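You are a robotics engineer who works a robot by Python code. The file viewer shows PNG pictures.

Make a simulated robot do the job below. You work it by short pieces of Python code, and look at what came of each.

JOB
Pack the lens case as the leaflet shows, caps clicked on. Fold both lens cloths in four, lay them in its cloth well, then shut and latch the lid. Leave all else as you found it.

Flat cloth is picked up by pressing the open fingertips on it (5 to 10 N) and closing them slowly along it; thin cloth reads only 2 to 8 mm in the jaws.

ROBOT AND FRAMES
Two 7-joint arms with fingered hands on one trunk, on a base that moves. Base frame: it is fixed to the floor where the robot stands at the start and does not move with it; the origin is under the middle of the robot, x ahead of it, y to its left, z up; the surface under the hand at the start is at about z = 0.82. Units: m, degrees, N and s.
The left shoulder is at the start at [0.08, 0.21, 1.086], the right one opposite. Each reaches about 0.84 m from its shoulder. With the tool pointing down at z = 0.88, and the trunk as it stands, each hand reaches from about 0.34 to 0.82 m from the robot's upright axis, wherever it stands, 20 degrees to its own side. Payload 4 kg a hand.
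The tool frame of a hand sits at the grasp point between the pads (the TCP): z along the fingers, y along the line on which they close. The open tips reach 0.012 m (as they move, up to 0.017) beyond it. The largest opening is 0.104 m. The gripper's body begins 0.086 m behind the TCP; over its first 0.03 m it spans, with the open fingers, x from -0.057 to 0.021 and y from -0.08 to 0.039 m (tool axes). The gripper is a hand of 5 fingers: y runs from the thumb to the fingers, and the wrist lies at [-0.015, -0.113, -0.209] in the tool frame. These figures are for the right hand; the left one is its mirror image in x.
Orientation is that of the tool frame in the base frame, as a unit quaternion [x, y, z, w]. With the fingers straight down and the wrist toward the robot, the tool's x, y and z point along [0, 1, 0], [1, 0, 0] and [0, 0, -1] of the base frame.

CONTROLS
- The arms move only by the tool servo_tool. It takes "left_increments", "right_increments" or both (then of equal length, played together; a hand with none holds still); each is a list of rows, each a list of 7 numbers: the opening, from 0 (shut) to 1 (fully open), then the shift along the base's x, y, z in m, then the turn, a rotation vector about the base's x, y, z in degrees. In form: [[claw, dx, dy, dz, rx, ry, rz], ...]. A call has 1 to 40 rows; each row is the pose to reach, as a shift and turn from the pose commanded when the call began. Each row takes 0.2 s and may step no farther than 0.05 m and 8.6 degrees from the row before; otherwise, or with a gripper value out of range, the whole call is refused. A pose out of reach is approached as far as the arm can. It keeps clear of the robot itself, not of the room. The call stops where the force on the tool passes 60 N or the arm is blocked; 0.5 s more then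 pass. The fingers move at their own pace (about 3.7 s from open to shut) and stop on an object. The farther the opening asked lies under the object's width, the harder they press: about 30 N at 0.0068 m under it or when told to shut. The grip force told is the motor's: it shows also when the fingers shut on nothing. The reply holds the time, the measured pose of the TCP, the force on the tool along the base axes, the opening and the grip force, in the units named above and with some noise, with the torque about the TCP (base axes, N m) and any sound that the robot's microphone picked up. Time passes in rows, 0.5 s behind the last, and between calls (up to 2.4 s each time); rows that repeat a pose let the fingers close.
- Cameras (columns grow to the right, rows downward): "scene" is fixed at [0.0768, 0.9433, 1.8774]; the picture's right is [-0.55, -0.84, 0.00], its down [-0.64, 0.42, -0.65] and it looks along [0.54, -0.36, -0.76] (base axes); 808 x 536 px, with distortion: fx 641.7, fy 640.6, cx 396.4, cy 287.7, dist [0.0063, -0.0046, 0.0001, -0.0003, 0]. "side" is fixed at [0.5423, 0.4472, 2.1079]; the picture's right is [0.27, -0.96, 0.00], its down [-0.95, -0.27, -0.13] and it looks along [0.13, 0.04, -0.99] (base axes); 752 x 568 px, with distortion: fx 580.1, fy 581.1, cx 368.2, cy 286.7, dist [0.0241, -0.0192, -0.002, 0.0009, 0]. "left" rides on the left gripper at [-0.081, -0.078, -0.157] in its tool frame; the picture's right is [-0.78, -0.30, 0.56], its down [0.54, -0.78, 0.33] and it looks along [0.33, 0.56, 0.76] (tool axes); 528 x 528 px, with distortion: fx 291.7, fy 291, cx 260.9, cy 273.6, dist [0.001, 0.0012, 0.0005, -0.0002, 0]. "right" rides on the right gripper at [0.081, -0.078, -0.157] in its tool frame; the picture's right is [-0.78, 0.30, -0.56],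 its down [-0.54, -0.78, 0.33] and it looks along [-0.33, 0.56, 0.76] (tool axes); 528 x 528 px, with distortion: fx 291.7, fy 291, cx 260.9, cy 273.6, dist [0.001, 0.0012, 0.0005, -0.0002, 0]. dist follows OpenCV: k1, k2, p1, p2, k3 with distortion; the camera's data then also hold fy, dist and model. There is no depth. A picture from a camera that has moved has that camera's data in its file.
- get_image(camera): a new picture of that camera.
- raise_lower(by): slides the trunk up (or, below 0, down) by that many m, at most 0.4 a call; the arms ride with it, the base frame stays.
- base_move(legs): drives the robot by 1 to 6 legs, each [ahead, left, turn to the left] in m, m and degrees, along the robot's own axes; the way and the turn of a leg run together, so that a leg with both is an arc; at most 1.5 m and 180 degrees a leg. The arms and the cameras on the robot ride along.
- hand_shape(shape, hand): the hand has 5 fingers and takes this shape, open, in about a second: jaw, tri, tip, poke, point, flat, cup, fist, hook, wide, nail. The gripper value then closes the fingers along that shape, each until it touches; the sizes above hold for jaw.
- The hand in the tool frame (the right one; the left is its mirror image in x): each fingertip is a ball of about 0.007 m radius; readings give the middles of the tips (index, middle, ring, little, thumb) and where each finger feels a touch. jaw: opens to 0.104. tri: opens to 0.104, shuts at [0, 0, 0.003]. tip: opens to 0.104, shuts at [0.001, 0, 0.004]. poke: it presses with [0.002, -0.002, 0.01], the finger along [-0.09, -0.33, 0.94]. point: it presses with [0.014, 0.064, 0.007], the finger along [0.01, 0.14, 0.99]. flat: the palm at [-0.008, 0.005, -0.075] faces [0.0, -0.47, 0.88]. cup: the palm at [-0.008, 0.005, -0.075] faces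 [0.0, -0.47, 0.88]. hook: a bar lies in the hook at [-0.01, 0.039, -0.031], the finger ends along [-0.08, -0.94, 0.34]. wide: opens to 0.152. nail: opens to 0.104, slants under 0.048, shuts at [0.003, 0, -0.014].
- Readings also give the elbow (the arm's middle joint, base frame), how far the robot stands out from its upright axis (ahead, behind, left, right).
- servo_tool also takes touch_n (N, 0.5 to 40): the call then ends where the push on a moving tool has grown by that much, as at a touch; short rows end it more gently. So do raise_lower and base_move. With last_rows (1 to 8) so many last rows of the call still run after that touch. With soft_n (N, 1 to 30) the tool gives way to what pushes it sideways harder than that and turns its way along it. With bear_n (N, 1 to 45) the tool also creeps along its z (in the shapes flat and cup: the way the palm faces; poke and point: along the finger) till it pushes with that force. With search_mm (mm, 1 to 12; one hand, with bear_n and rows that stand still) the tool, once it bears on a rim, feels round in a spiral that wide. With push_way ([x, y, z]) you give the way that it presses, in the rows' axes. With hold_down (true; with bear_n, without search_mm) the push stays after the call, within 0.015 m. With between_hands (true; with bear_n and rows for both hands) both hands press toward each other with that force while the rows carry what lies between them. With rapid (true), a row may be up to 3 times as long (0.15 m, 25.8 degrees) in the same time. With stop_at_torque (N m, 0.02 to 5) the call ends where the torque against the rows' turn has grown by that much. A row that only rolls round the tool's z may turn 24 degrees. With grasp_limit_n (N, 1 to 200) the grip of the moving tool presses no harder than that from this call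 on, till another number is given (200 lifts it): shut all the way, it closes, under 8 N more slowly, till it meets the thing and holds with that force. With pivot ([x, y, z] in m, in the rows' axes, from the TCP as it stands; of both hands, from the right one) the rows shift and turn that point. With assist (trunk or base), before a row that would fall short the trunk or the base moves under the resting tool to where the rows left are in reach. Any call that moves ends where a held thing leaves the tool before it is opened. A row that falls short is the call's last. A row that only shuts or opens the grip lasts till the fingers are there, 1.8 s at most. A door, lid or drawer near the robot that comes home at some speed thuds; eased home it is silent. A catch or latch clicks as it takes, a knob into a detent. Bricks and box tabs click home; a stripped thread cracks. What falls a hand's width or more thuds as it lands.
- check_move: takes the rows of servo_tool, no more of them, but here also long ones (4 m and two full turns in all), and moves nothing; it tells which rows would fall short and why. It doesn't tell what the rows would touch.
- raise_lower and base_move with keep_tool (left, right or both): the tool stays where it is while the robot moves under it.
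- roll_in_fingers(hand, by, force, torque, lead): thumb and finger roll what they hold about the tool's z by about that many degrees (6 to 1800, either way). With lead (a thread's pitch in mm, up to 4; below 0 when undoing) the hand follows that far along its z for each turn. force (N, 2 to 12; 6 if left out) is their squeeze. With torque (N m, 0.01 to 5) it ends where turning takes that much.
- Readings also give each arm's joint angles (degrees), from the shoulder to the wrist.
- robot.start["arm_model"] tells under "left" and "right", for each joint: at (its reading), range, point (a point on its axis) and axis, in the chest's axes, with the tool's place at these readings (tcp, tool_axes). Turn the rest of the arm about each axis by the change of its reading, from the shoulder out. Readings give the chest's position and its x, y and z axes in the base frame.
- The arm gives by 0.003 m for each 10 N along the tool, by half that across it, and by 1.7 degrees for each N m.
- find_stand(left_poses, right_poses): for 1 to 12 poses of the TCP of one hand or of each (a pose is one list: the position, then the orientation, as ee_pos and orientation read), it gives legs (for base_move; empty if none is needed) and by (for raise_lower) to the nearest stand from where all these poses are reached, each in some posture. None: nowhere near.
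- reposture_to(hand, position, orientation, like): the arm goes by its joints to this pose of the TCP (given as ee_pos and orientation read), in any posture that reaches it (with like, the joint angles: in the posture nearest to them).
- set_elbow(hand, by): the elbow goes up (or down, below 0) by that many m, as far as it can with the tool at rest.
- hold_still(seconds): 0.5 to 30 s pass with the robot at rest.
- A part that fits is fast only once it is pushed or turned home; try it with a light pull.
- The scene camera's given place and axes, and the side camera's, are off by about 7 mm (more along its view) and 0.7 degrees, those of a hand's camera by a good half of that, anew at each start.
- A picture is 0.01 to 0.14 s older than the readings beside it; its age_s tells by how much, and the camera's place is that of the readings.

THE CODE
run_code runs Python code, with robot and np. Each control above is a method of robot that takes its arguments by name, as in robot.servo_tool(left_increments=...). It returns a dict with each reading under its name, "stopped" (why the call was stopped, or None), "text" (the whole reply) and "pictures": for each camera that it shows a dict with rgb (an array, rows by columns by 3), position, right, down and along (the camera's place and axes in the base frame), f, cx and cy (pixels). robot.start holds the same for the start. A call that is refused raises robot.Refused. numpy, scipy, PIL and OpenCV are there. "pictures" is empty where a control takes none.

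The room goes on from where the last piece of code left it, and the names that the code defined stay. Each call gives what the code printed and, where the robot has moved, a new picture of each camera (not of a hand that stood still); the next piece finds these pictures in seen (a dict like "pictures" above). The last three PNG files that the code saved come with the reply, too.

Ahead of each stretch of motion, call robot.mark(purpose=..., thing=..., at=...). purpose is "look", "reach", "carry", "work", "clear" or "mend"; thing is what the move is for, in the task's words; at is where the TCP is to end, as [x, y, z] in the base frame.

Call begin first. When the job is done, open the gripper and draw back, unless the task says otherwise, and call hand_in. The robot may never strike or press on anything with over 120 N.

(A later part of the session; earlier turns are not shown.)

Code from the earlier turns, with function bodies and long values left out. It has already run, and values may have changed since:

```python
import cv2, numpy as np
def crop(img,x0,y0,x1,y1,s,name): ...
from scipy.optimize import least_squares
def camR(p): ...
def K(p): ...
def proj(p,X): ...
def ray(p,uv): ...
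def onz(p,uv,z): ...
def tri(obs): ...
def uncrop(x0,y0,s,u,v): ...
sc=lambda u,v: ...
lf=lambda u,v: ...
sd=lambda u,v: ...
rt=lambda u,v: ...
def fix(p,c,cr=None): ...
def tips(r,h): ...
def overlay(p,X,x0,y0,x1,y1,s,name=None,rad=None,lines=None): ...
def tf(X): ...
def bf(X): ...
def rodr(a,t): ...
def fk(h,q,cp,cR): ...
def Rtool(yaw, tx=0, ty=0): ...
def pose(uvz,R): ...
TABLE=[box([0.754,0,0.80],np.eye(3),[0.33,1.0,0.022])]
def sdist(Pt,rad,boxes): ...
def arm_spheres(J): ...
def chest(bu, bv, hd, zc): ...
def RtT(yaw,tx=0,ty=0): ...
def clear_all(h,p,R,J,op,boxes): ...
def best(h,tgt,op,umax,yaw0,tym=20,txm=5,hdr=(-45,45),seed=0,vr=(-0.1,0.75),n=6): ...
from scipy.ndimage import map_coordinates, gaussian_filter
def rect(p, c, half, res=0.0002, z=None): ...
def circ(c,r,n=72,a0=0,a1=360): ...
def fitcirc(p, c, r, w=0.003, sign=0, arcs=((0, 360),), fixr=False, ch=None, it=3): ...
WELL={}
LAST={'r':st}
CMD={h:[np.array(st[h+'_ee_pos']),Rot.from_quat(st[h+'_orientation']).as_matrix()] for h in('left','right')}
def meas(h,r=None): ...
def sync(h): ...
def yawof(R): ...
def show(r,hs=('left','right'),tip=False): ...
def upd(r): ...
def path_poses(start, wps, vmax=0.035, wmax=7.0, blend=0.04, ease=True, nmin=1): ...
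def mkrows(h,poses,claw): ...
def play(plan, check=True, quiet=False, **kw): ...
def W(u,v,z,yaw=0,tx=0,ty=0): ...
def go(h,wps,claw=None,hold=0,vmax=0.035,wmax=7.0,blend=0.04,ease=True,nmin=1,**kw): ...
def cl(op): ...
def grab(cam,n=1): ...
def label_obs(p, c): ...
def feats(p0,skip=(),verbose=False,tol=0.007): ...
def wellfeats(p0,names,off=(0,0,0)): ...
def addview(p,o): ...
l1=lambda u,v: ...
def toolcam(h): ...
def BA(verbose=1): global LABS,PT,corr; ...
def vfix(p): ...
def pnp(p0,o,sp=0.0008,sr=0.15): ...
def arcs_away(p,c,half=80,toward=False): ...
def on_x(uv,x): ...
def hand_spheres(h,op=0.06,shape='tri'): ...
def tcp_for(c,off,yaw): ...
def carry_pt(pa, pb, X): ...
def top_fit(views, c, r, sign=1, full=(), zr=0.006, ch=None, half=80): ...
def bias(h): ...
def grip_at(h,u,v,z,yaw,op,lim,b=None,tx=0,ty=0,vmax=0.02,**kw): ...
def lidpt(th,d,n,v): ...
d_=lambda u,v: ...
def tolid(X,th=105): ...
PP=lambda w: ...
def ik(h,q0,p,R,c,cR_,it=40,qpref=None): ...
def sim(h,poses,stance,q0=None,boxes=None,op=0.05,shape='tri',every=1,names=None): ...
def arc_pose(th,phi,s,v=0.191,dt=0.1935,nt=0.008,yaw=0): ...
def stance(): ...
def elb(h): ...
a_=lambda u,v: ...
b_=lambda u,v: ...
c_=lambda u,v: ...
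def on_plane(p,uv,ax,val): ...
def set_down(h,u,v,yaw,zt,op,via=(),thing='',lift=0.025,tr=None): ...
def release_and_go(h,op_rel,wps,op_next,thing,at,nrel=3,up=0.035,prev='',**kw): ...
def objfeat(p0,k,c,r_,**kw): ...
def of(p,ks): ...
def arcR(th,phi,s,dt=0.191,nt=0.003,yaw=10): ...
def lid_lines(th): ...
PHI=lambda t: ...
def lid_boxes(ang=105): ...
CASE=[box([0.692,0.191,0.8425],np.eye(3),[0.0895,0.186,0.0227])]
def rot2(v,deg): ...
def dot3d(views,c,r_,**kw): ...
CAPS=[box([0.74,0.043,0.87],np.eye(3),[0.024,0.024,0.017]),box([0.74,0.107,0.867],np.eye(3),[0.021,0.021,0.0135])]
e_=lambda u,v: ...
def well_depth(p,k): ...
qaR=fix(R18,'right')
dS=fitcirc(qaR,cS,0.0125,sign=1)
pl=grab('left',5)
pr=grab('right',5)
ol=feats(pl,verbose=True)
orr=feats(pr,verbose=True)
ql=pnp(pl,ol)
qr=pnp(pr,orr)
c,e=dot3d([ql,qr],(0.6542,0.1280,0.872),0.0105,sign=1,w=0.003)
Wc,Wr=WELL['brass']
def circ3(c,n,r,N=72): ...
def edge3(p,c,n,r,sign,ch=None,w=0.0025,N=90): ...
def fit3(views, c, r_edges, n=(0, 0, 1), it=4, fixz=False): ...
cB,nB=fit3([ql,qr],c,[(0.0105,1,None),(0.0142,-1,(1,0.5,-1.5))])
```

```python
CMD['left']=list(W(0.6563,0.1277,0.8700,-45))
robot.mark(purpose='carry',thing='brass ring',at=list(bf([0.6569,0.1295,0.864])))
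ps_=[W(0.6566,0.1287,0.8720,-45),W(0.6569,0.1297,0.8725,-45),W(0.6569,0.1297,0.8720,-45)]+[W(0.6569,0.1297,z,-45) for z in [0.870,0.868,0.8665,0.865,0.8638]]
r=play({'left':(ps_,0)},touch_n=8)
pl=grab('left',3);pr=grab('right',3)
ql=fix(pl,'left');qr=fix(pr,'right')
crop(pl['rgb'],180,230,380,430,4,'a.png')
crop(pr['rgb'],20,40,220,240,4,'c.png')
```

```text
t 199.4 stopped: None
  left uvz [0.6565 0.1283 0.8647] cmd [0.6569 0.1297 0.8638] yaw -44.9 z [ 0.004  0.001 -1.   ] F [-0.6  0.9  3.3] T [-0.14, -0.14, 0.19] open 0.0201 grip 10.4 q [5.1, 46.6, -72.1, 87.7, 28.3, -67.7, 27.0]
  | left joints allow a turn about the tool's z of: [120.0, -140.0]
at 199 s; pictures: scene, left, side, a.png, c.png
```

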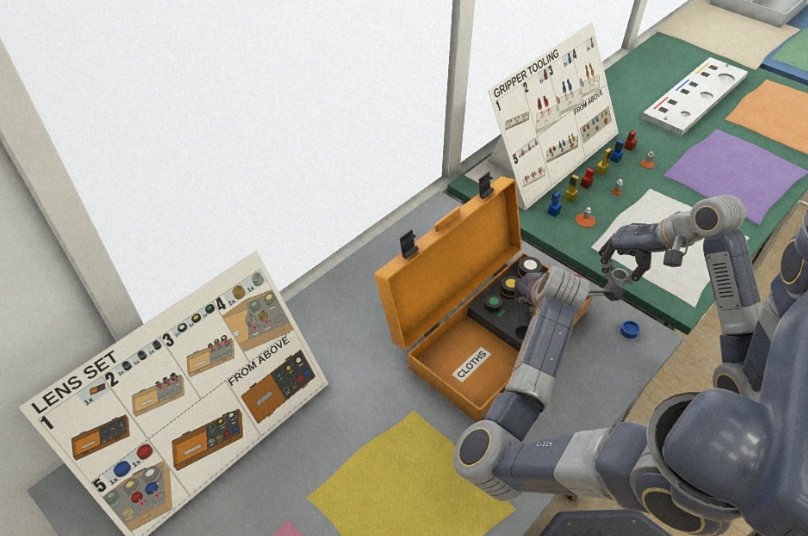

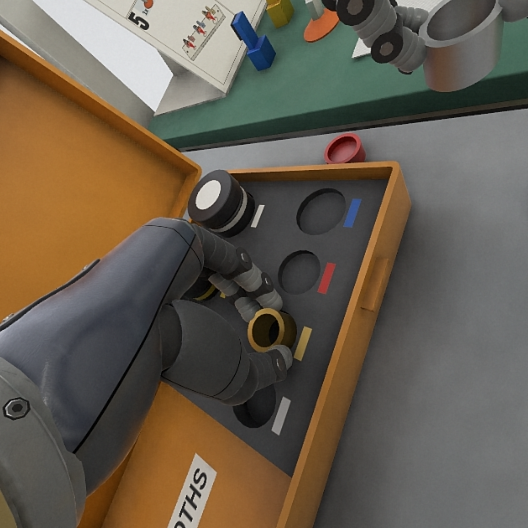

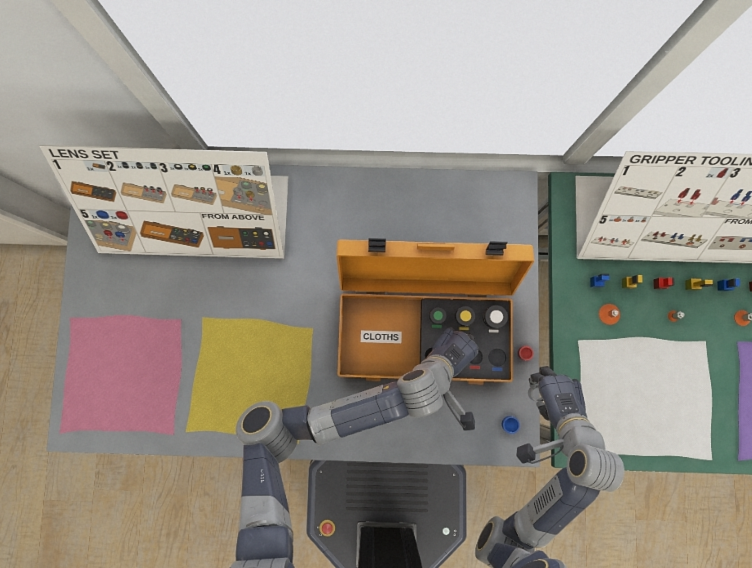

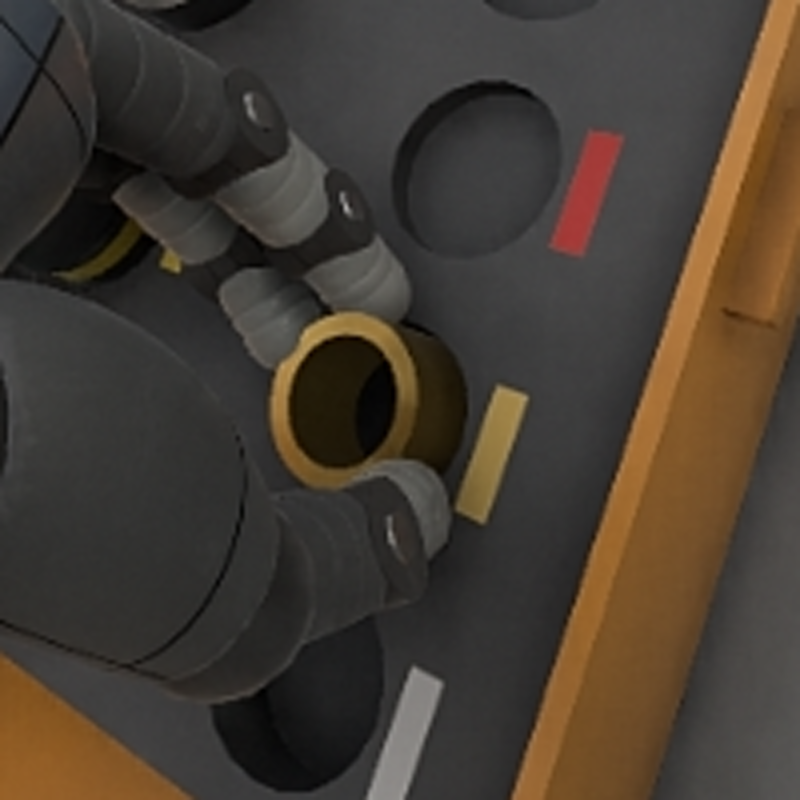

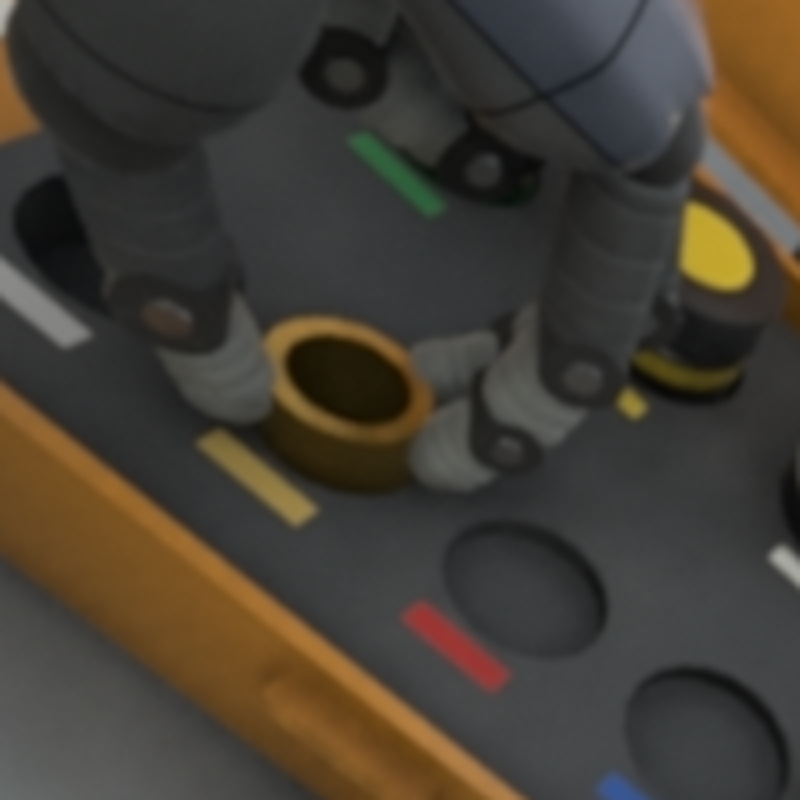

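```python
robot.mark(purpose='clear',thing='brass ring',at=list(bf([0.657,0.129,0.90])))
P_=[W(0.6567,0.1292,0.8625,-45)]*4+[W(0.6567,0.1292,0.866,-45),W(0.6567,0.1292,0.878,-45)]
r=play({'left':(P_,[0,cl(0.036),cl(0.036),cl(0.036),cl(0.036),cl(0.036)])},quiet=True)
pl_=path_poses(CMD['left'],[W(0.6567,0.1292,0.915,-45),W(0.61,0.385,0.93,-45)],blend=0.03)
pr_=path_poses(CMD['right'],[W(0.652,0.168,0.915,22),W(0.6567,0.1742,0.887,22)],blend=0.02)
n0=4
pr_=[tuple(CMD['right'])]*n0+pr_
# camera distance check
for i in range(max(len(pl_),len(pr_))):
    a=pl_[min(i,len(pl_)-1)];b=pr_[min(i,len(pr_)-1)]
    ca=a[0]+a[1]@np.array([-0.081,-0.078,-0.157]);cb=b[0]+b[1]@np.array([0.081,-0.078,-0.157])
    print(i,np.round(tf(a[0]),3),np.round(tf(b[0]),3),'cam d %.3f'%np.linalg.norm(ca-cb),'tcp d %.3f'%np.linalg.norm(a[0]-b[0]))
_=sim('right',pr_[-3:],stance(),boxes=[TABLE,CASE]+CAPS+lid_boxes(105) if isinstance(CAPS,list) else None,op=0.03)
```

```text
0 [0.657 0.13  0.892] [ 0.585 -0.034  0.91 ] cam d 0.106 tcp d 0.180
1 [0.654 0.143 0.913] [ 0.585 -0.034  0.91 ] cam d 0.115 tcp d 0.190
2 [0.649 0.173 0.918] [ 0.585 -0.034  0.91 ] cam d 0.142 tcp d 0.217
3 [0.643 0.206 0.92 ] [ 0.585 -0.034  0.91 ] cam d 0.172 tcp d 0.247
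4 [0.637 0.239 0.921] [ 0.589 -0.022  0.91 ] cam d 0.192 tcp d 0.265
5 [0.631 0.272 0.923] [0.598 0.008 0.911] cam d 0.198 tcp d 0.266
6 [0.625 0.305 0.925] [0.608 0.037 0.912] cam d 0.205 tcp d 0.269
7 [0.619 0.338 0.927] [0.618 0.066 0.912] cam d 0.213 tcp d 0.272
8 [0.613 0.371 0.929] [0.628 0.095 0.913] cam d 0.221 tcp d 0.276
9 [0.61  0.385 0.93 ] [0.637 0.124 0.914] cam d 0.212 tcp d 0.262
10 [0.61  0.385 0.93 ] [0.647 0.153 0.914] cam d 0.189 tcp d 0.235
11 [0.61  0.385 0.93 ] [0.655 0.171 0.9  ] cam d 0.177 tcp d 0.221
12 [0.61  0.385 0.93 ] [0.657 0.174 0.887] cam d 0.178 tcp d 0.220
Traceback (most recent call last):
  File "code76", line 13, in <module>
    _=sim('right',pr_[-3:],stance(),boxes=[TABLE,CASE]+CAPS+lid_boxes(105) if isinstance(CAPS,list) else None,op=0.03)
                                                            ~~~~~~~~~^^^^^
  File "code50", line 4, in lid_boxes
    return [box(H+d*0.093+n*0.0165+[0,0.191,0],R,[0.089,0.186,0.0165]),box(H+d*0.2045+n*0.0135+[0,0.3015,0],R,[0.0225,0.016,0.0055]),box(H+d*0.2045+n*0.0135+[0,0.081,0],R,[0.0225,0.016,0.0055]),box(H+d*0.19+n*0.0177+[0,0.191,0],R,[0.008,0.035,0.003])]
            ~~~^^^^^^^^^^^^^^^^^^^^^^^^^^^^^^^^^^^^^^^^^^^^^^^^^^^^^^^
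TypeError: 'tuple' object is not callable
at 202 s; pictures: scene, left, side
```

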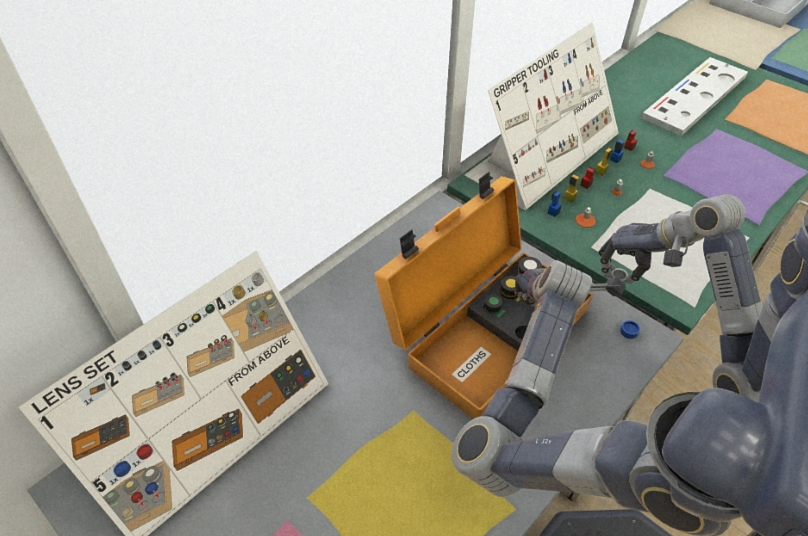

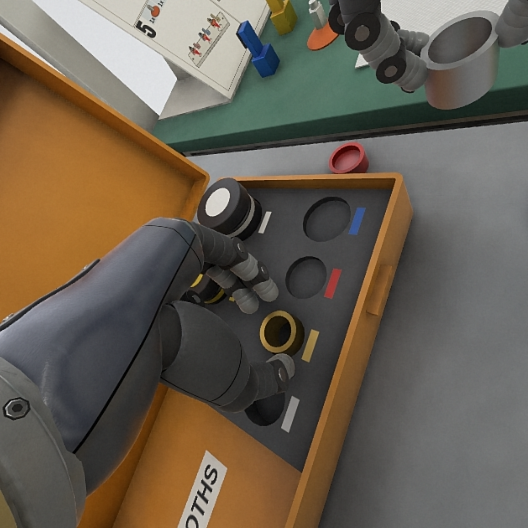

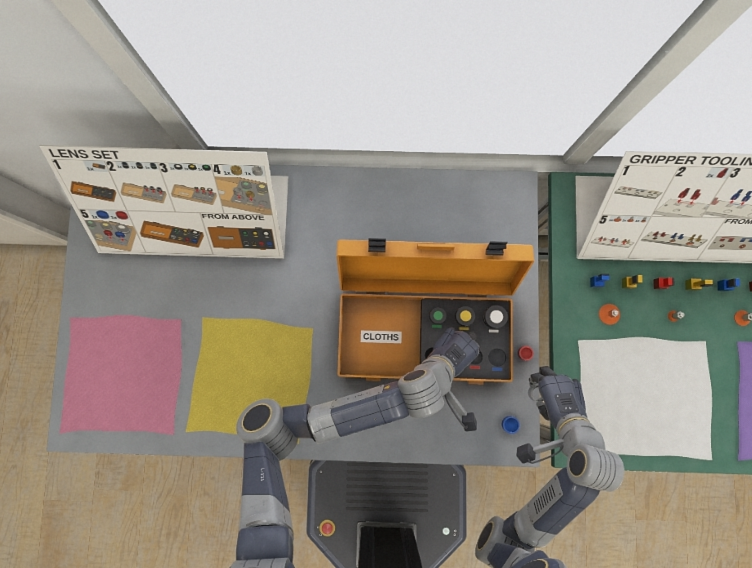

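```python
def box(c,R,hs): return (np.array(c,float),np.array(R,float),np.array(hs,float))
CAPS=CAPS[:2]+[box([0.7403,0.1664,0.864],np.eye(3),[0.019,0.019,0.0105])]
OB=TABLE+CASE+CAPS+lid_boxes(105)
_=sim('right',pr_[-4:]+[W(0.6567,0.1742,0.863,22)],stance(),boxes=CAPS+lid_boxes(105),op=0.03)
robot.mark(purpose='carry',thing='silver ring',at=list(bf([0.6567,0.1742,0.887])))
r=play({'left':(pl_,cl(0.036)),'right':(pr_,0)})
pl=grab('left',5);pr=grab('right',5)
ol=feats(pl,verbose=True);orr=feats(pr,verbose=True)
crop(pr['rgb'],150,230,350,430,4,'c.png')
```

```text
0 [0.637 0.124 0.914] q [ 34.  14. -47. 120.  12. -92.   1.] err 0.000 elbow [ 0.33 -0.01  0.92] wrist [0.54 0.07 1.12] clr 0.058 at [-0.009  0.022  0.004]
1 [0.647 0.153 0.914] q [ 30.  18. -50. 117.  13. -91.   7.] err 0.000 elbow [ 0.35 -0.02  0.92] wrist [0.55 0.1  1.12] clr 0.055 at [-0.009  0.022  0.004]
2 [0.655 0.171 0.9  ] q [ 28.  19. -52. 114.  12. -88.   8.] err 0.000 elbow [ 0.36 -0.02  0.92] wrist [0.55 0.11 1.11] clr 0.041 at [-0.009  0.022  0.004]
3 [0.657 0.174 0.887] q [ 29.  17. -53. 112.  10. -85.   8.] err 0.000 elbow [ 0.35 -0.01  0.92] wrist [0.56 0.12 1.1 ] clr 0.032 at [-0.009  0.032 -0.012]
4 [0.657 0.174 0.863] q [ 31.  13. -54. 110.   8. -80.   5.] err 0.000 elbow [ 0.33 -0.    0.92] wrist [0.56 0.12 1.07] clr 0.021 at [-0.009  0.041 -0.033]
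t 205.0 stopped: None
  left uvz [0.6089 0.3846 0.9293] cmd [0.61  0.385 0.93 ] yaw -44.9 z [ 0.001  0.004 -1.   ] F [-1.1 -0.  -1.1] T [-0.01, -0.34, -0.11] open 0.0357 grip 0.2 q [66.2, 38.8, -79.5, 121.2, 49.9, -83.5, -6.9]
  right uvz [0.6553 0.1743 0.8869] cmd [0.6567 0.1742 0.887 ] yaw 21.6 z [-0.012  0.005 -1.   ] F [ 0.2 -0.1 -0.2] T [-0.11, 0.06, 0.28] open 0.0255 grip 10.1 q [24.9, 15.1, -46.6, 112.7, 9.5, -86.0, 5.7]
  | left joints allow a turn about the tool's z of: [200.0, -70.0]
  | right joints allow a turn about the tool's z of: [60.0, -210.0]
left lab_blue [-0.2 -0.6  0. ] 144
left lab_brass [-0.3 -0.4  0. ] 125
left lab_green [-1.2 -2.3  0. ] 134
left lab_red [-0.3 -0.4  0. ] 140
left lab_silver [-0.3 -0.   0. ] 124
left lab_white [0.2 4.7 0. ] 72
left lab_yel [-0.  -0.7  0. ] 128
right lab_brass [-0.2 -0.8  0. ] 131
right lab_green [-0.5  4.1  0. ] 220
right lab_red [-0.2 -0.8  0. ] 136
right lab_silver [-0.1 -0.5  0. ] 131
right lab_white [-0.  -1.1  0. ] 139
at 205 s; pictures: scene, right, left, side, c.png
```

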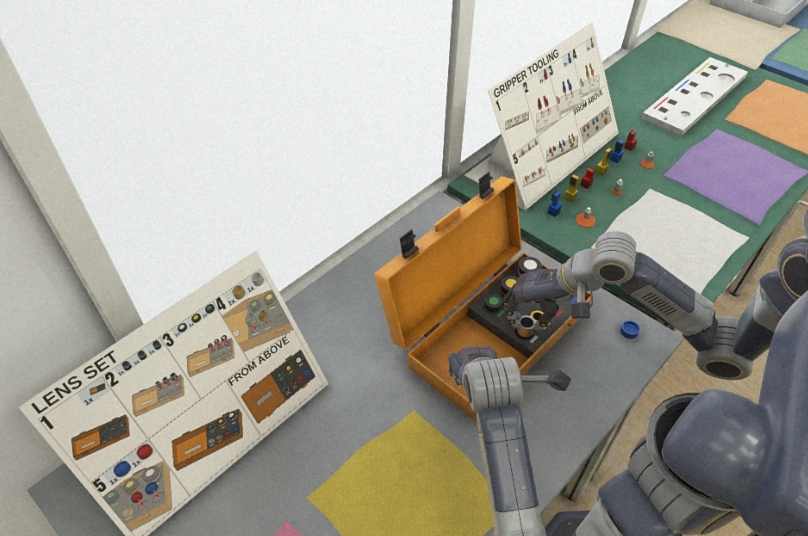

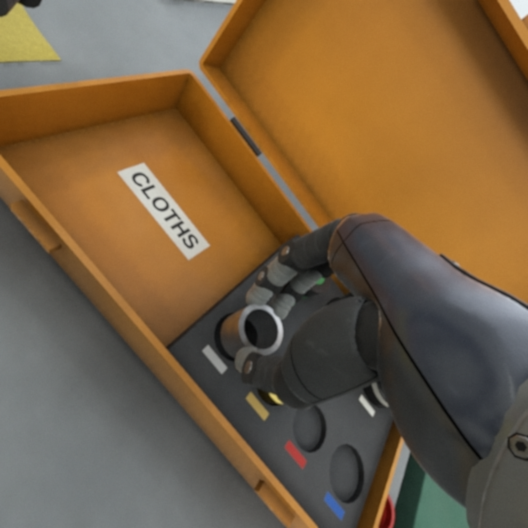

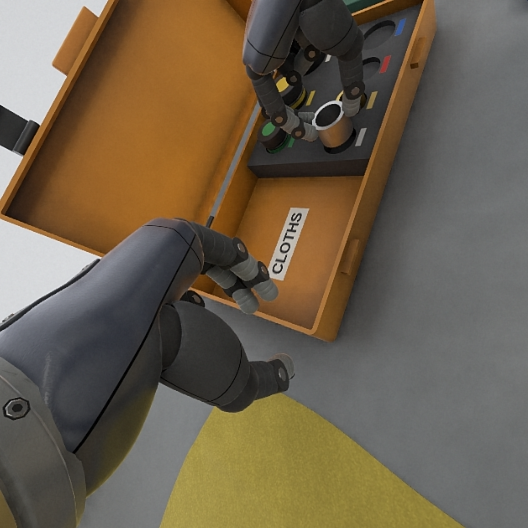

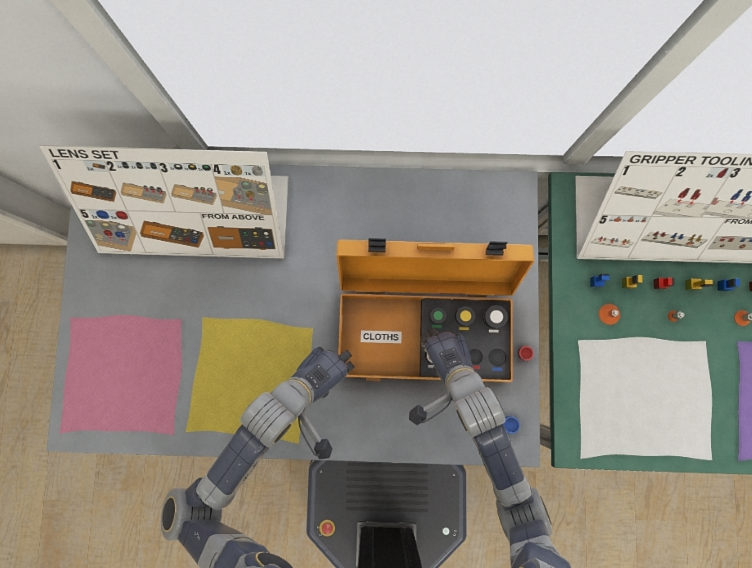

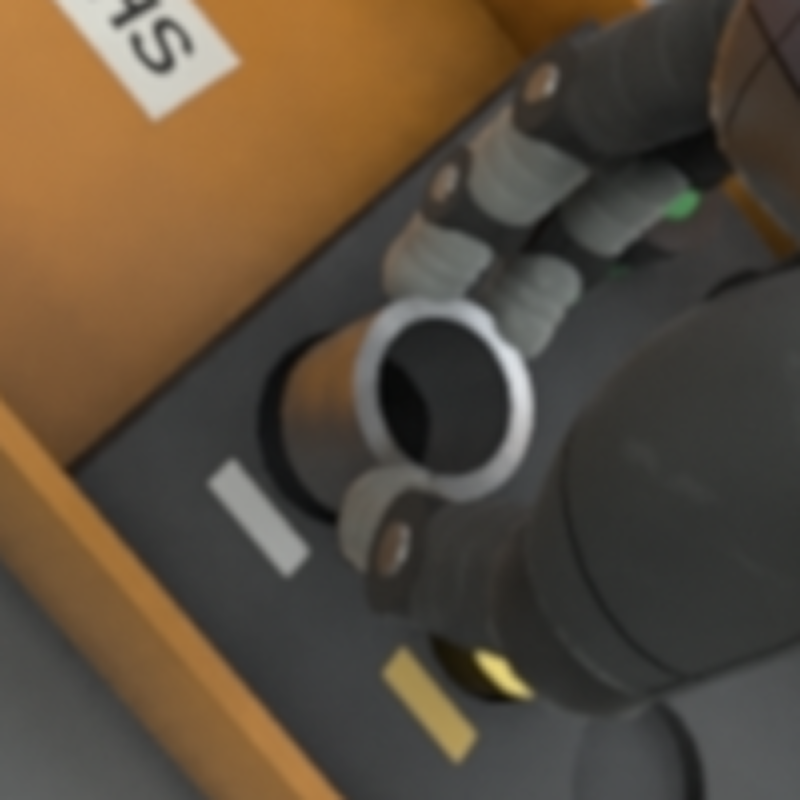

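```python
ol=feats(pl,skip=('lab_green','lab_white'));ol.update(wellfeats(pl,['red','blue']))
orr=feats(pr,skip=('lab_green',));orr.update(wellfeats(pr,['red','blue']))
ql=pnp(pl,ol);qr=pnp(pr,orr)
print('carry',carry_pt(qaR,qr,dS[0]))
c,e=dot3d([ql,qr],carry_pt(qaR,qr,dS[0]),0.0125,sign=1,w=0.003);print(c,e)
cS,nS=fit3([ql,qr],c,[(0.0125,1,None),(0.0163,-1,None)])
fit3([qr],cS,[(0.0125,1,None),(0.0163,-1,None)],fixz=True)
fit3([ql],cS,[(0.0125,1,None),(0.0163,-1,None)],fixz=True)
print('foot',cS-0.027*nS,WELL['silver'])
Wc,Wr=WELL['silver']
for q,nm,bx in((ql,'a.png',(295,85,375,165)),(qr,'c.png',(205,285,295,375))):
    overlay(q,None,*bx,9,nm,lines=[circ(Wc,Wr),bf(circ3(cS,nS,0.0125)),bf(circ3(cS,nS,0.0163)),bf(circ3(cS-0.027*nS,nS,0.0163))])
```

```text
pnp 7 [-0.2 -0.4  0.3] [ 0.06 -0.01 -0.01] cost 3.7
pnp 6 [-0.1 -0.4  0.3] [-0.01  0.07  0.02] cost 3.5
carry [0.6537 0.1738 0.8865]
[0.6538 0.1735 0.8865] [[0.1, 0.0], [0.1, -0.1]]
c [0.6538 0.1736 0.8866] tilt u,v deg [-0.3  1.2] r [12.83 12.52 16.57 16.66] res 0.089
c [0.6538 0.1736 0.8866] tilt u,v deg [0.1 1.9] r [12.53 16.64] res 0.087
c [0.6538 0.1736 0.8866] tilt u,v deg [-0.4  0.9] r [12.85 16.59] res 0.09
foot [0.6539 0.1731 0.8596] (array([0.6544, 0.1736, 0.8521]), np.float64(0.017467425700108556))
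at 205 s; pictures: a.png, c.png
```

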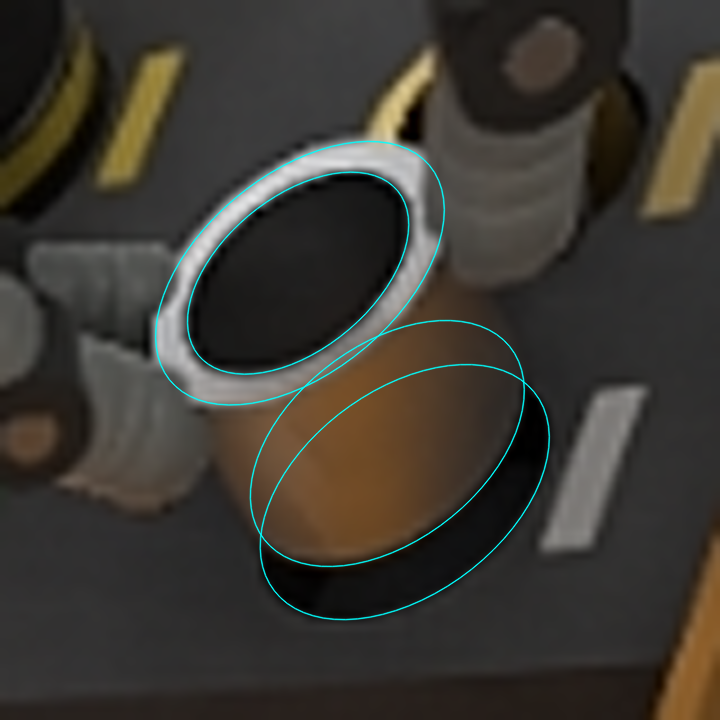

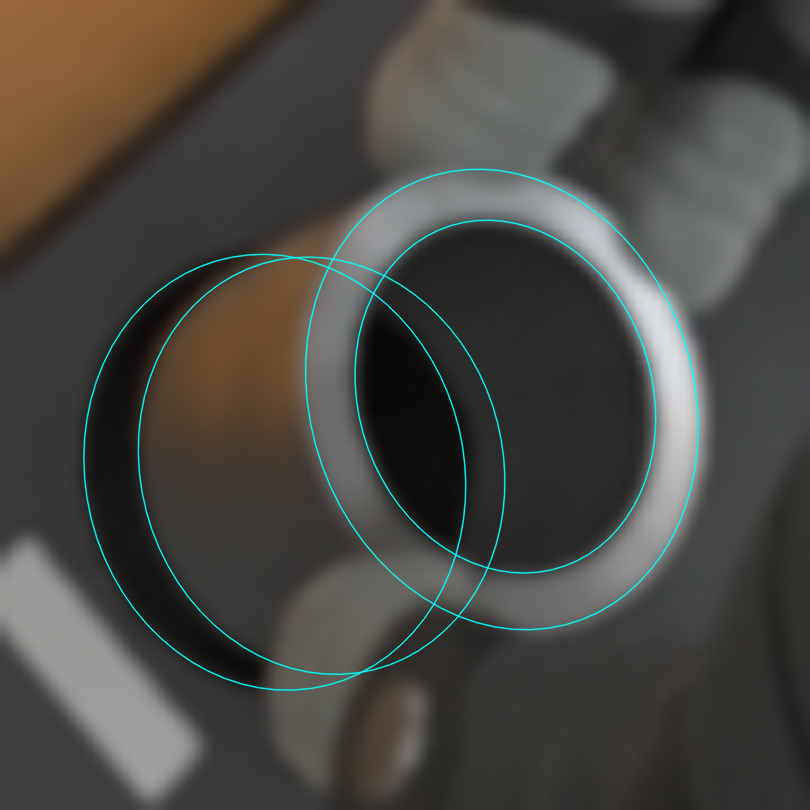

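```python
robot.mark(purpose='carry',thing='silver ring',at=list(bf([0.6572,0.1747,0.863])))
r=play({'right':([W(0.6572,0.1747,z,22) for z in [0.884,0.881,0.878,0.875,0.871,0.867,0.8645,0.8628]],0)},touch_n=8)
pl=grab('left',3);pr=grab('right',3)
ql=fix(pl,'left');qr=fix(pr,'right')
cS,nS=fit3([ql,qr],(0.6543,0.1740,0.8635),[(0.0125,1,None),(0.0163,-1,None)])
crop(pr['rgb'],150,230,350,430,4,'c.png')
```

```text
t 206.8 stopped: None
  right uvz [0.6565 0.1746 0.864 ] cmd [0.6572 0.1747 0.8628] yaw 21.6 z [-0.009  0.005 -1.   ] F [-0.1  0.9  1.4] T [-0.02, -0.05, 0.25] open 0.0255 grip 9.6 q [26.0, 11.5, -46.8, 110.3, 7.8, -81.3, 3.2]
  | right joints allow a turn about the tool's z of: [70.0, -210.0]
c [0.6548 0.1733 0.8638] tilt u,v deg [-0.4  1.7] r [12.74 12.55 16.52 16.7 ] res 0.097
at 207 s; pictures: scene, right, side, c.png
```

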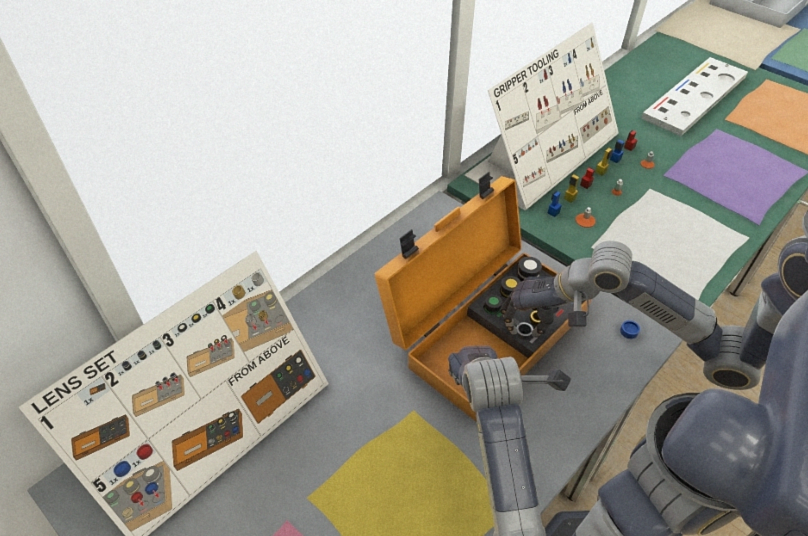

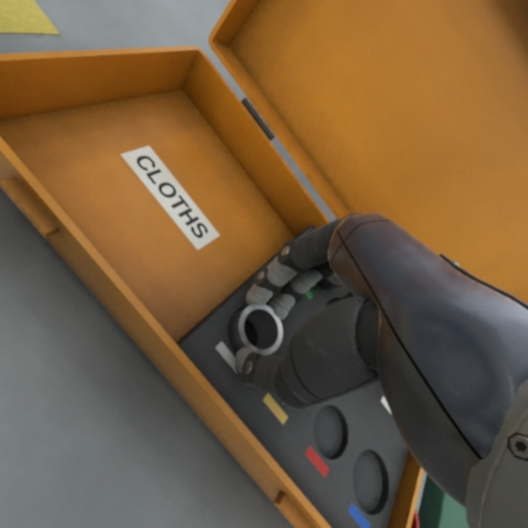

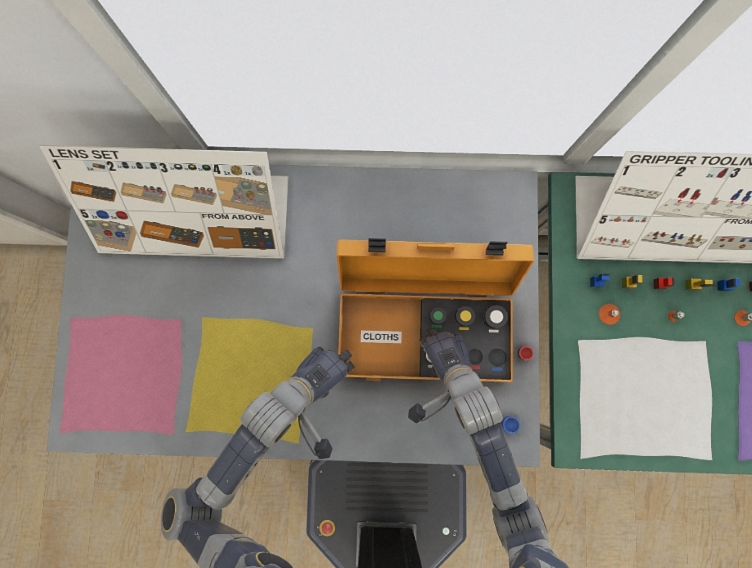

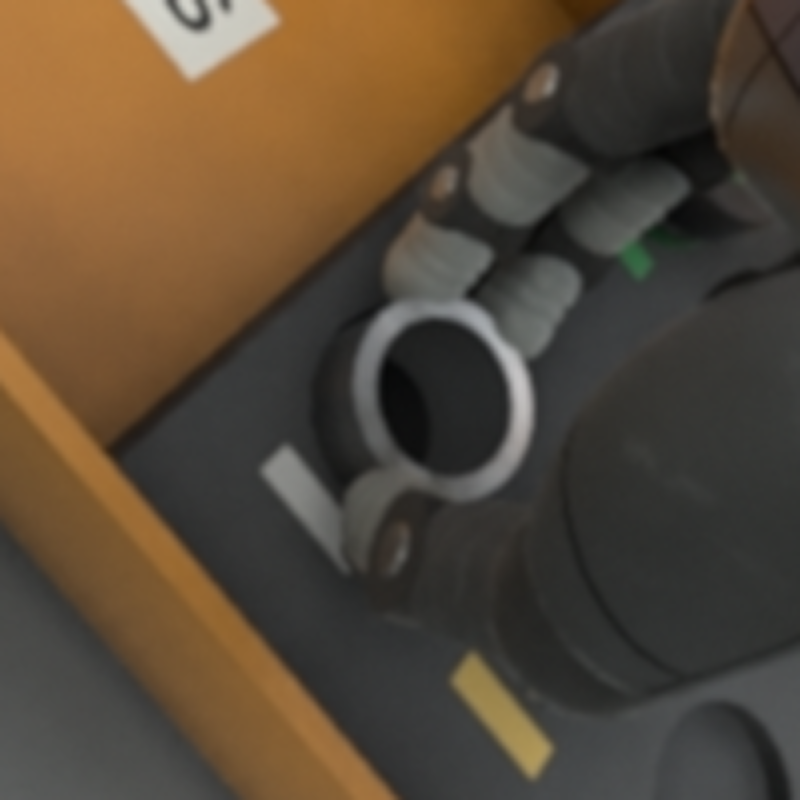

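```python
wps=[W(0.64,0.15,0.905,24),W(0.53,0.02,0.895,33),W(0.5145,0.003,0.860,35)]
ps_=path_poses(W(0.657,0.1747,0.90,22),wps+[W(0.5145,0.003,0.836,35)],blend=0.02)
_=sim('right',ps_,stance(),boxes=TABLE+CASE+CAPS+lid_boxes(105),op=0.05)
```

```text
0 [0.65  0.164 0.902] q [ 26.  16. -46. 115.  11. -89.   4.] err 0.000 elbow [ 0.35 -0.    0.92] wrist [0.55 0.11 1.11] clr 0.026 at [0.009 0.032 0.004]
1 [0.632 0.14  0.904] q [ 33.  11. -46. 119.  14. -90.  -5.] err 0.000 elbow [0.32 0.   0.92] wrist [0.53 0.08 1.11] clr 0.028 at [0.009 0.032 0.004]
2 [0.612 0.117 0.902] q [ 38.   6. -44. 123.  15. -92. -14.] err 0.000 elbow [0.29 0.02 0.91] wrist [0.52 0.05 1.11] clr 0.026 at [0.009 0.032 0.004]
3 [0.593 0.094 0.901] q [ 43.   1. -40. 127.  18. -94. -24.] err 0.000 elbow [0.27 0.04 0.91] wrist [0.5  0.03 1.11] clr 0.024 at [0.009 0.032 0.004]
4 [0.574 0.071 0.899] q [ 46.  -4. -35. 129.  22. -97. -33.] err 0.000 elbow [0.26 0.06 0.91] wrist [0.48 0.   1.11] clr 0.023 at [-0.009  0.032  0.004]
5 [0.554 0.049 0.897] q [  48.   -6.  -27.  131.   26. -100.  -42.] err 0.000 elbow [0.25 0.07 0.92] wrist [ 0.46 -0.02  1.11] clr 0.025 at [-0.009  0.032  0.004]
6 [0.535 0.026 0.894] q [  49.   -8.  -19.  131.   31. -103.  -50.] err 0.000 elbow [0.25 0.08 0.92] wrist [ 0.45 -0.05  1.1 ] clr 0.036 at [-0.009  0.032  0.004]
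7 [0.522 0.011 0.876] q [  48.  -11.  -11.  129.   33. -103.  -59.] err 0.000 elbow [0.24 0.09 0.92] wrist [ 0.44 -0.07  1.09] clr 0.041 at [-0.009  0.038 -0.012]
8 [0.515 0.003 0.849] q [ 45. -14.  -6. 126.  35. -99. -65.] err 0.000 elbow [0.22 0.1  0.93] wrist [ 0.43 -0.07  1.06] clr 0.016 at [0.009 0.032 0.004]
9 [0.515 0.003 0.836] q [ 42. -15.  -2. 124.  35. -96. -67.] err 0.000 elbow [0.22 0.1  0.93] wrist [ 0.43 -0.07  1.05] clr 0.003 at [0.009 0.032 0.004]
at 207 s; pictures: none, as the robot has not moved
```

```python
for yw in (10,20,35):
    ps_=path_poses(CMD['right'],[W(0.657,0.1747,0.90,22),W(0.64,0.15,0.905,22),W(0.53,0.02,0.895,yw),W(0.5145,0.003,0.860,yw),W(0.5145,0.003,0.836,yw)],blend=0.02)
    print(yw,robot.check_move(right_increments=mkrows('right',ps_,0.5))['text'])
print(LAST['r']['right_elbow'],tf(LAST['r']['right_elbow']))
```

```text
10 every row is in reach
right fingertips at the last pose, as now bent (base frame): [[0.511, 0.142, 0.832], [0.519, 0.126, 0.833], [0.504, 0.102, 0.902], [0.508, 0.09, 0.907], [0.479, 0.118, 0.833]]
20 every row is in reach
right fingertips at the last pose, as now bent (base frame): [[0.508, 0.144, 0.832], [0.519, 0.13, 0.833], [0.508, 0.103, 0.902], [0.514, 0.093, 0.907], [0.48, 0.115, 0.833]]
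35 every row is in reach
right fingertips at the last pose, as now bent (base frame): [[0.503, 0.146, 0.832], [0.517, 0.135, 0.833], [0.514, 0.107, 0.902], [0.522, 0.098, 0.907], [0.484, 0.111, 0.833]]
[0.315, 0.085, 0.917] [0.3262 0.0063 0.917 ]
at 207 s; pictures: scene, side
```

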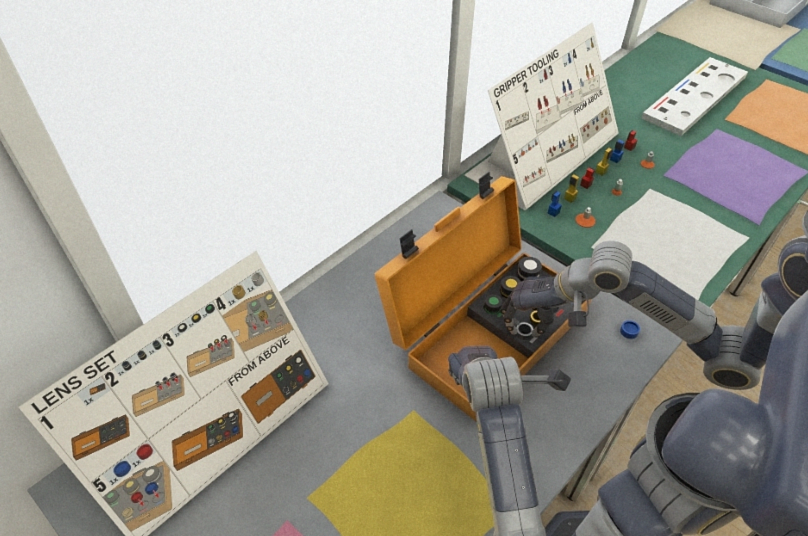

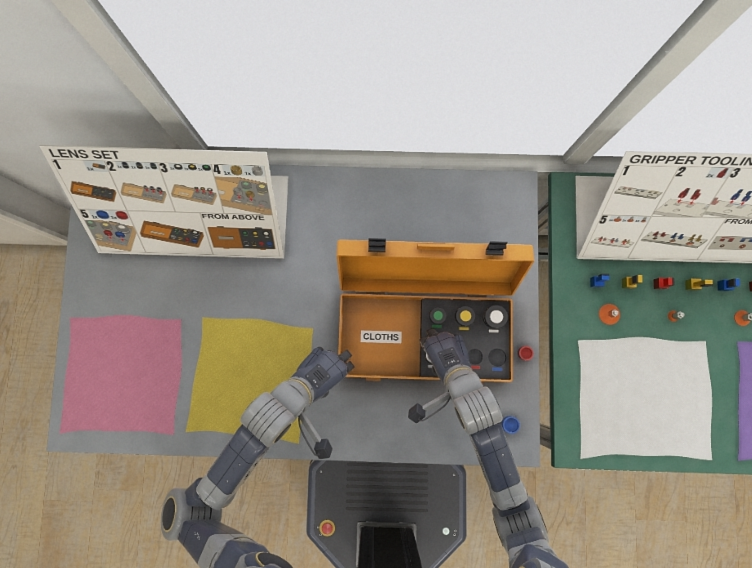

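```python
r=release_and_go('right',0.039,[W(0.64,0.15,0.905,22),W(0.53,0.02,0.895,20),W(0.5150,0.003,0.858,20)],0.052,'blue filter',(0.515,0.003,0.858),prev='silver ring',up=0.037)
pr=grab('right',4);qr=fix(pr,'right')
dB=fitcirc(qr,(0.512,0.001,0.8355),0.018,sign=-1,ch=(-1,-1,2),arcs=arcs_away(qr,(0.512,0.001,0.8355),100));print(dB)
overlay(qr,None,150,230,350,430,4,'c.png',lines=[circ(dB[0],dB[1]),circ(dB[0]-[0,0,0.016],dB[1])]);
```

```text
t 210.5 stopped: None
  right uvz [0.5142 0.0021 0.8586] cmd [0.515 0.003 0.858] yaw 19.3 z [-0.01   0.004 -1.   ] F [-0.6  1.  -0.4] T [-0.06, -0.04, 0.12] open 0.0502 grip 0.1 q [56.8, -20.3, -15.7, 131.6, 26.6, -93.2, -55.7]
  | right joints allow a turn about the tool's z of: [10.0, -30.0]
(array([0.5106, 0.0018, 0.8355]), np.float64(0.017929365992363663), np.float64(4.001687425954683e-05))
at 211 s; pictures: scene, right, side, c.png
```

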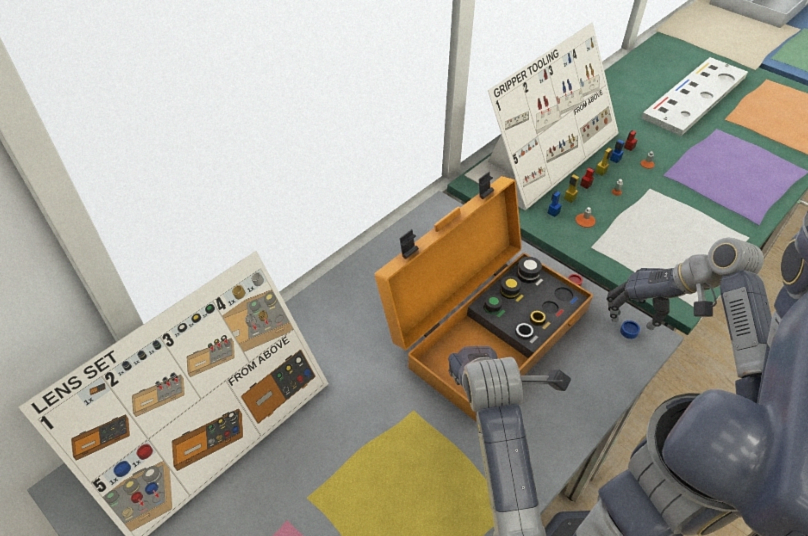

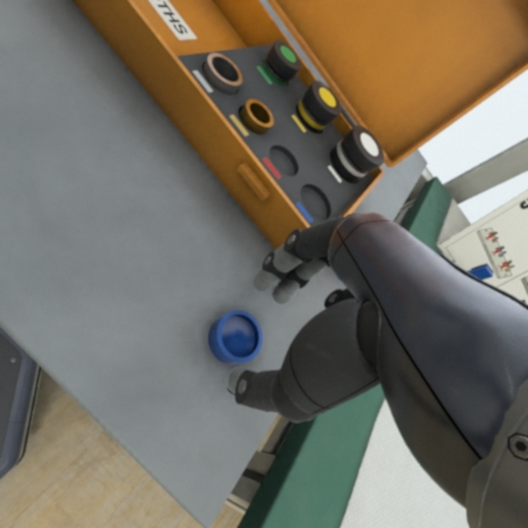

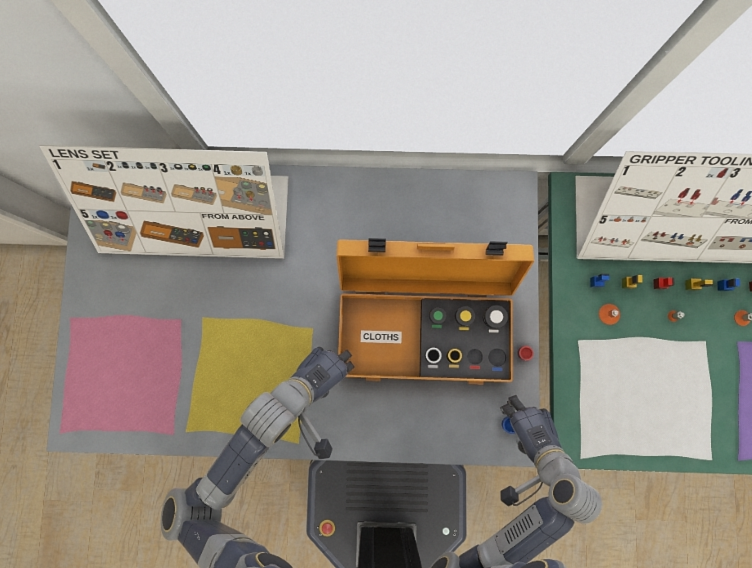

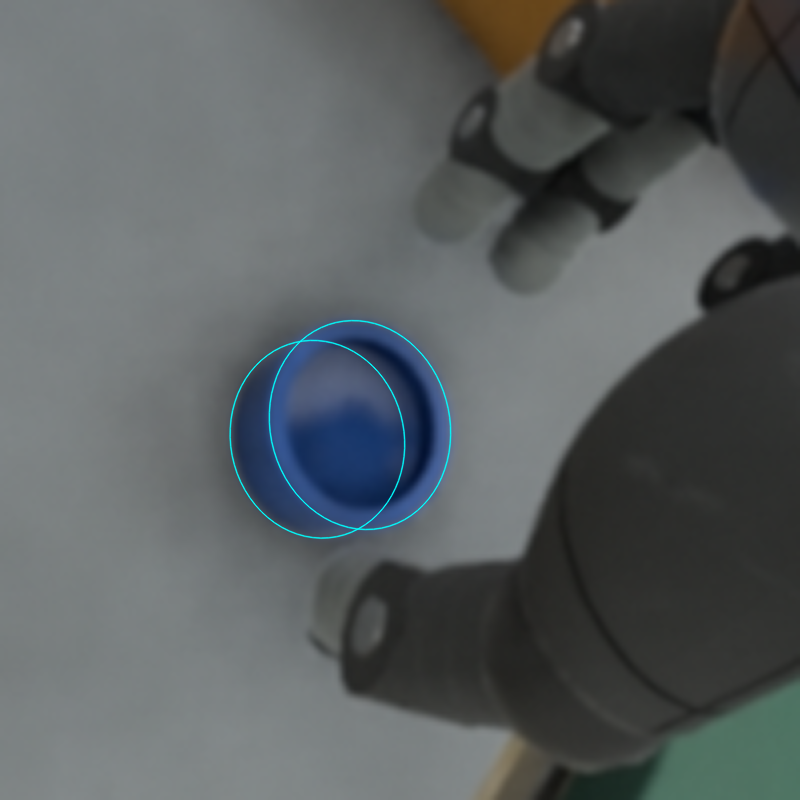

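```python
robot.mark(purpose='reach',thing='blue filter',at=list(bf([0.512,0.0023,0.8357])))
r=grip_at('right',0.5120,0.0023,0.8357,20,0.05,10)
print([l for l in r['text'].split('\n') if 'touch' in l])
pr=grab('right',4);qaR=fix(pr,'right')
dB=fitcirc(qaR,(0.511,0.002,0.8355),0.018,sign=-1,ch=(-1,-1,2),arcs=arcs_away(qaR,(0.512,0.001,0.8355),100));print(dB)
fit3([qaR],dB[0],[(0.018,-1,(-1,-1,2))],fixz=True)
overlay(qaR,None,190,270,320,400,6,'c.png',lines=[circ(dB[0],dB[1]),circ(dB[0]-[0,0,0.016],dB[1])]);
```

```text
t 213.4 stopped: None
  right uvz [0.5119 0.003  0.8358] cmd [0.5128 0.0032 0.8351] yaw 19.3 z [-0.01   0.001 -1.   ] F [ 0.9  0.3 -1.3] T [-0.12, 0.08, 0.19] open 0.0281 grip 9.9 q [56.4, -23.4, -14.3, 128.6, 26.6, -88.3, -59.6]
  | left_mean force: [-1.23, 0.03, -1.27]
  | right_mean force: [0.77, 0.6, -1.24]
  | right joints allow a turn about the tool's z of: [0.0, -40.0]
[[0.0089, 0.0198, 0.0036], [-0.009, 0.0204, 0.0027], [-0.0249, -0.0075, -0.0625], [-0.0352, -0.0079, -0.0683], [-0.0001, -0.0235, 0.0035]]
['right_touch: [[0.0074, 0.0165, 0.0044], [-0.0066, 0.016, 0.0028], -, -, [-0.0011, -0.0175, 0.0029]]']
(array([0.5102, 0.0014, 0.8355]), np.float64(0.01789270074705998), np.float64(9.303652809880103e-05))
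c [0.5101 0.0018 0.8355] tilt u,v deg [0.3 2.1] r [17.95] res 0.095
at 213 s; pictures: scene, right, side, c.png
```

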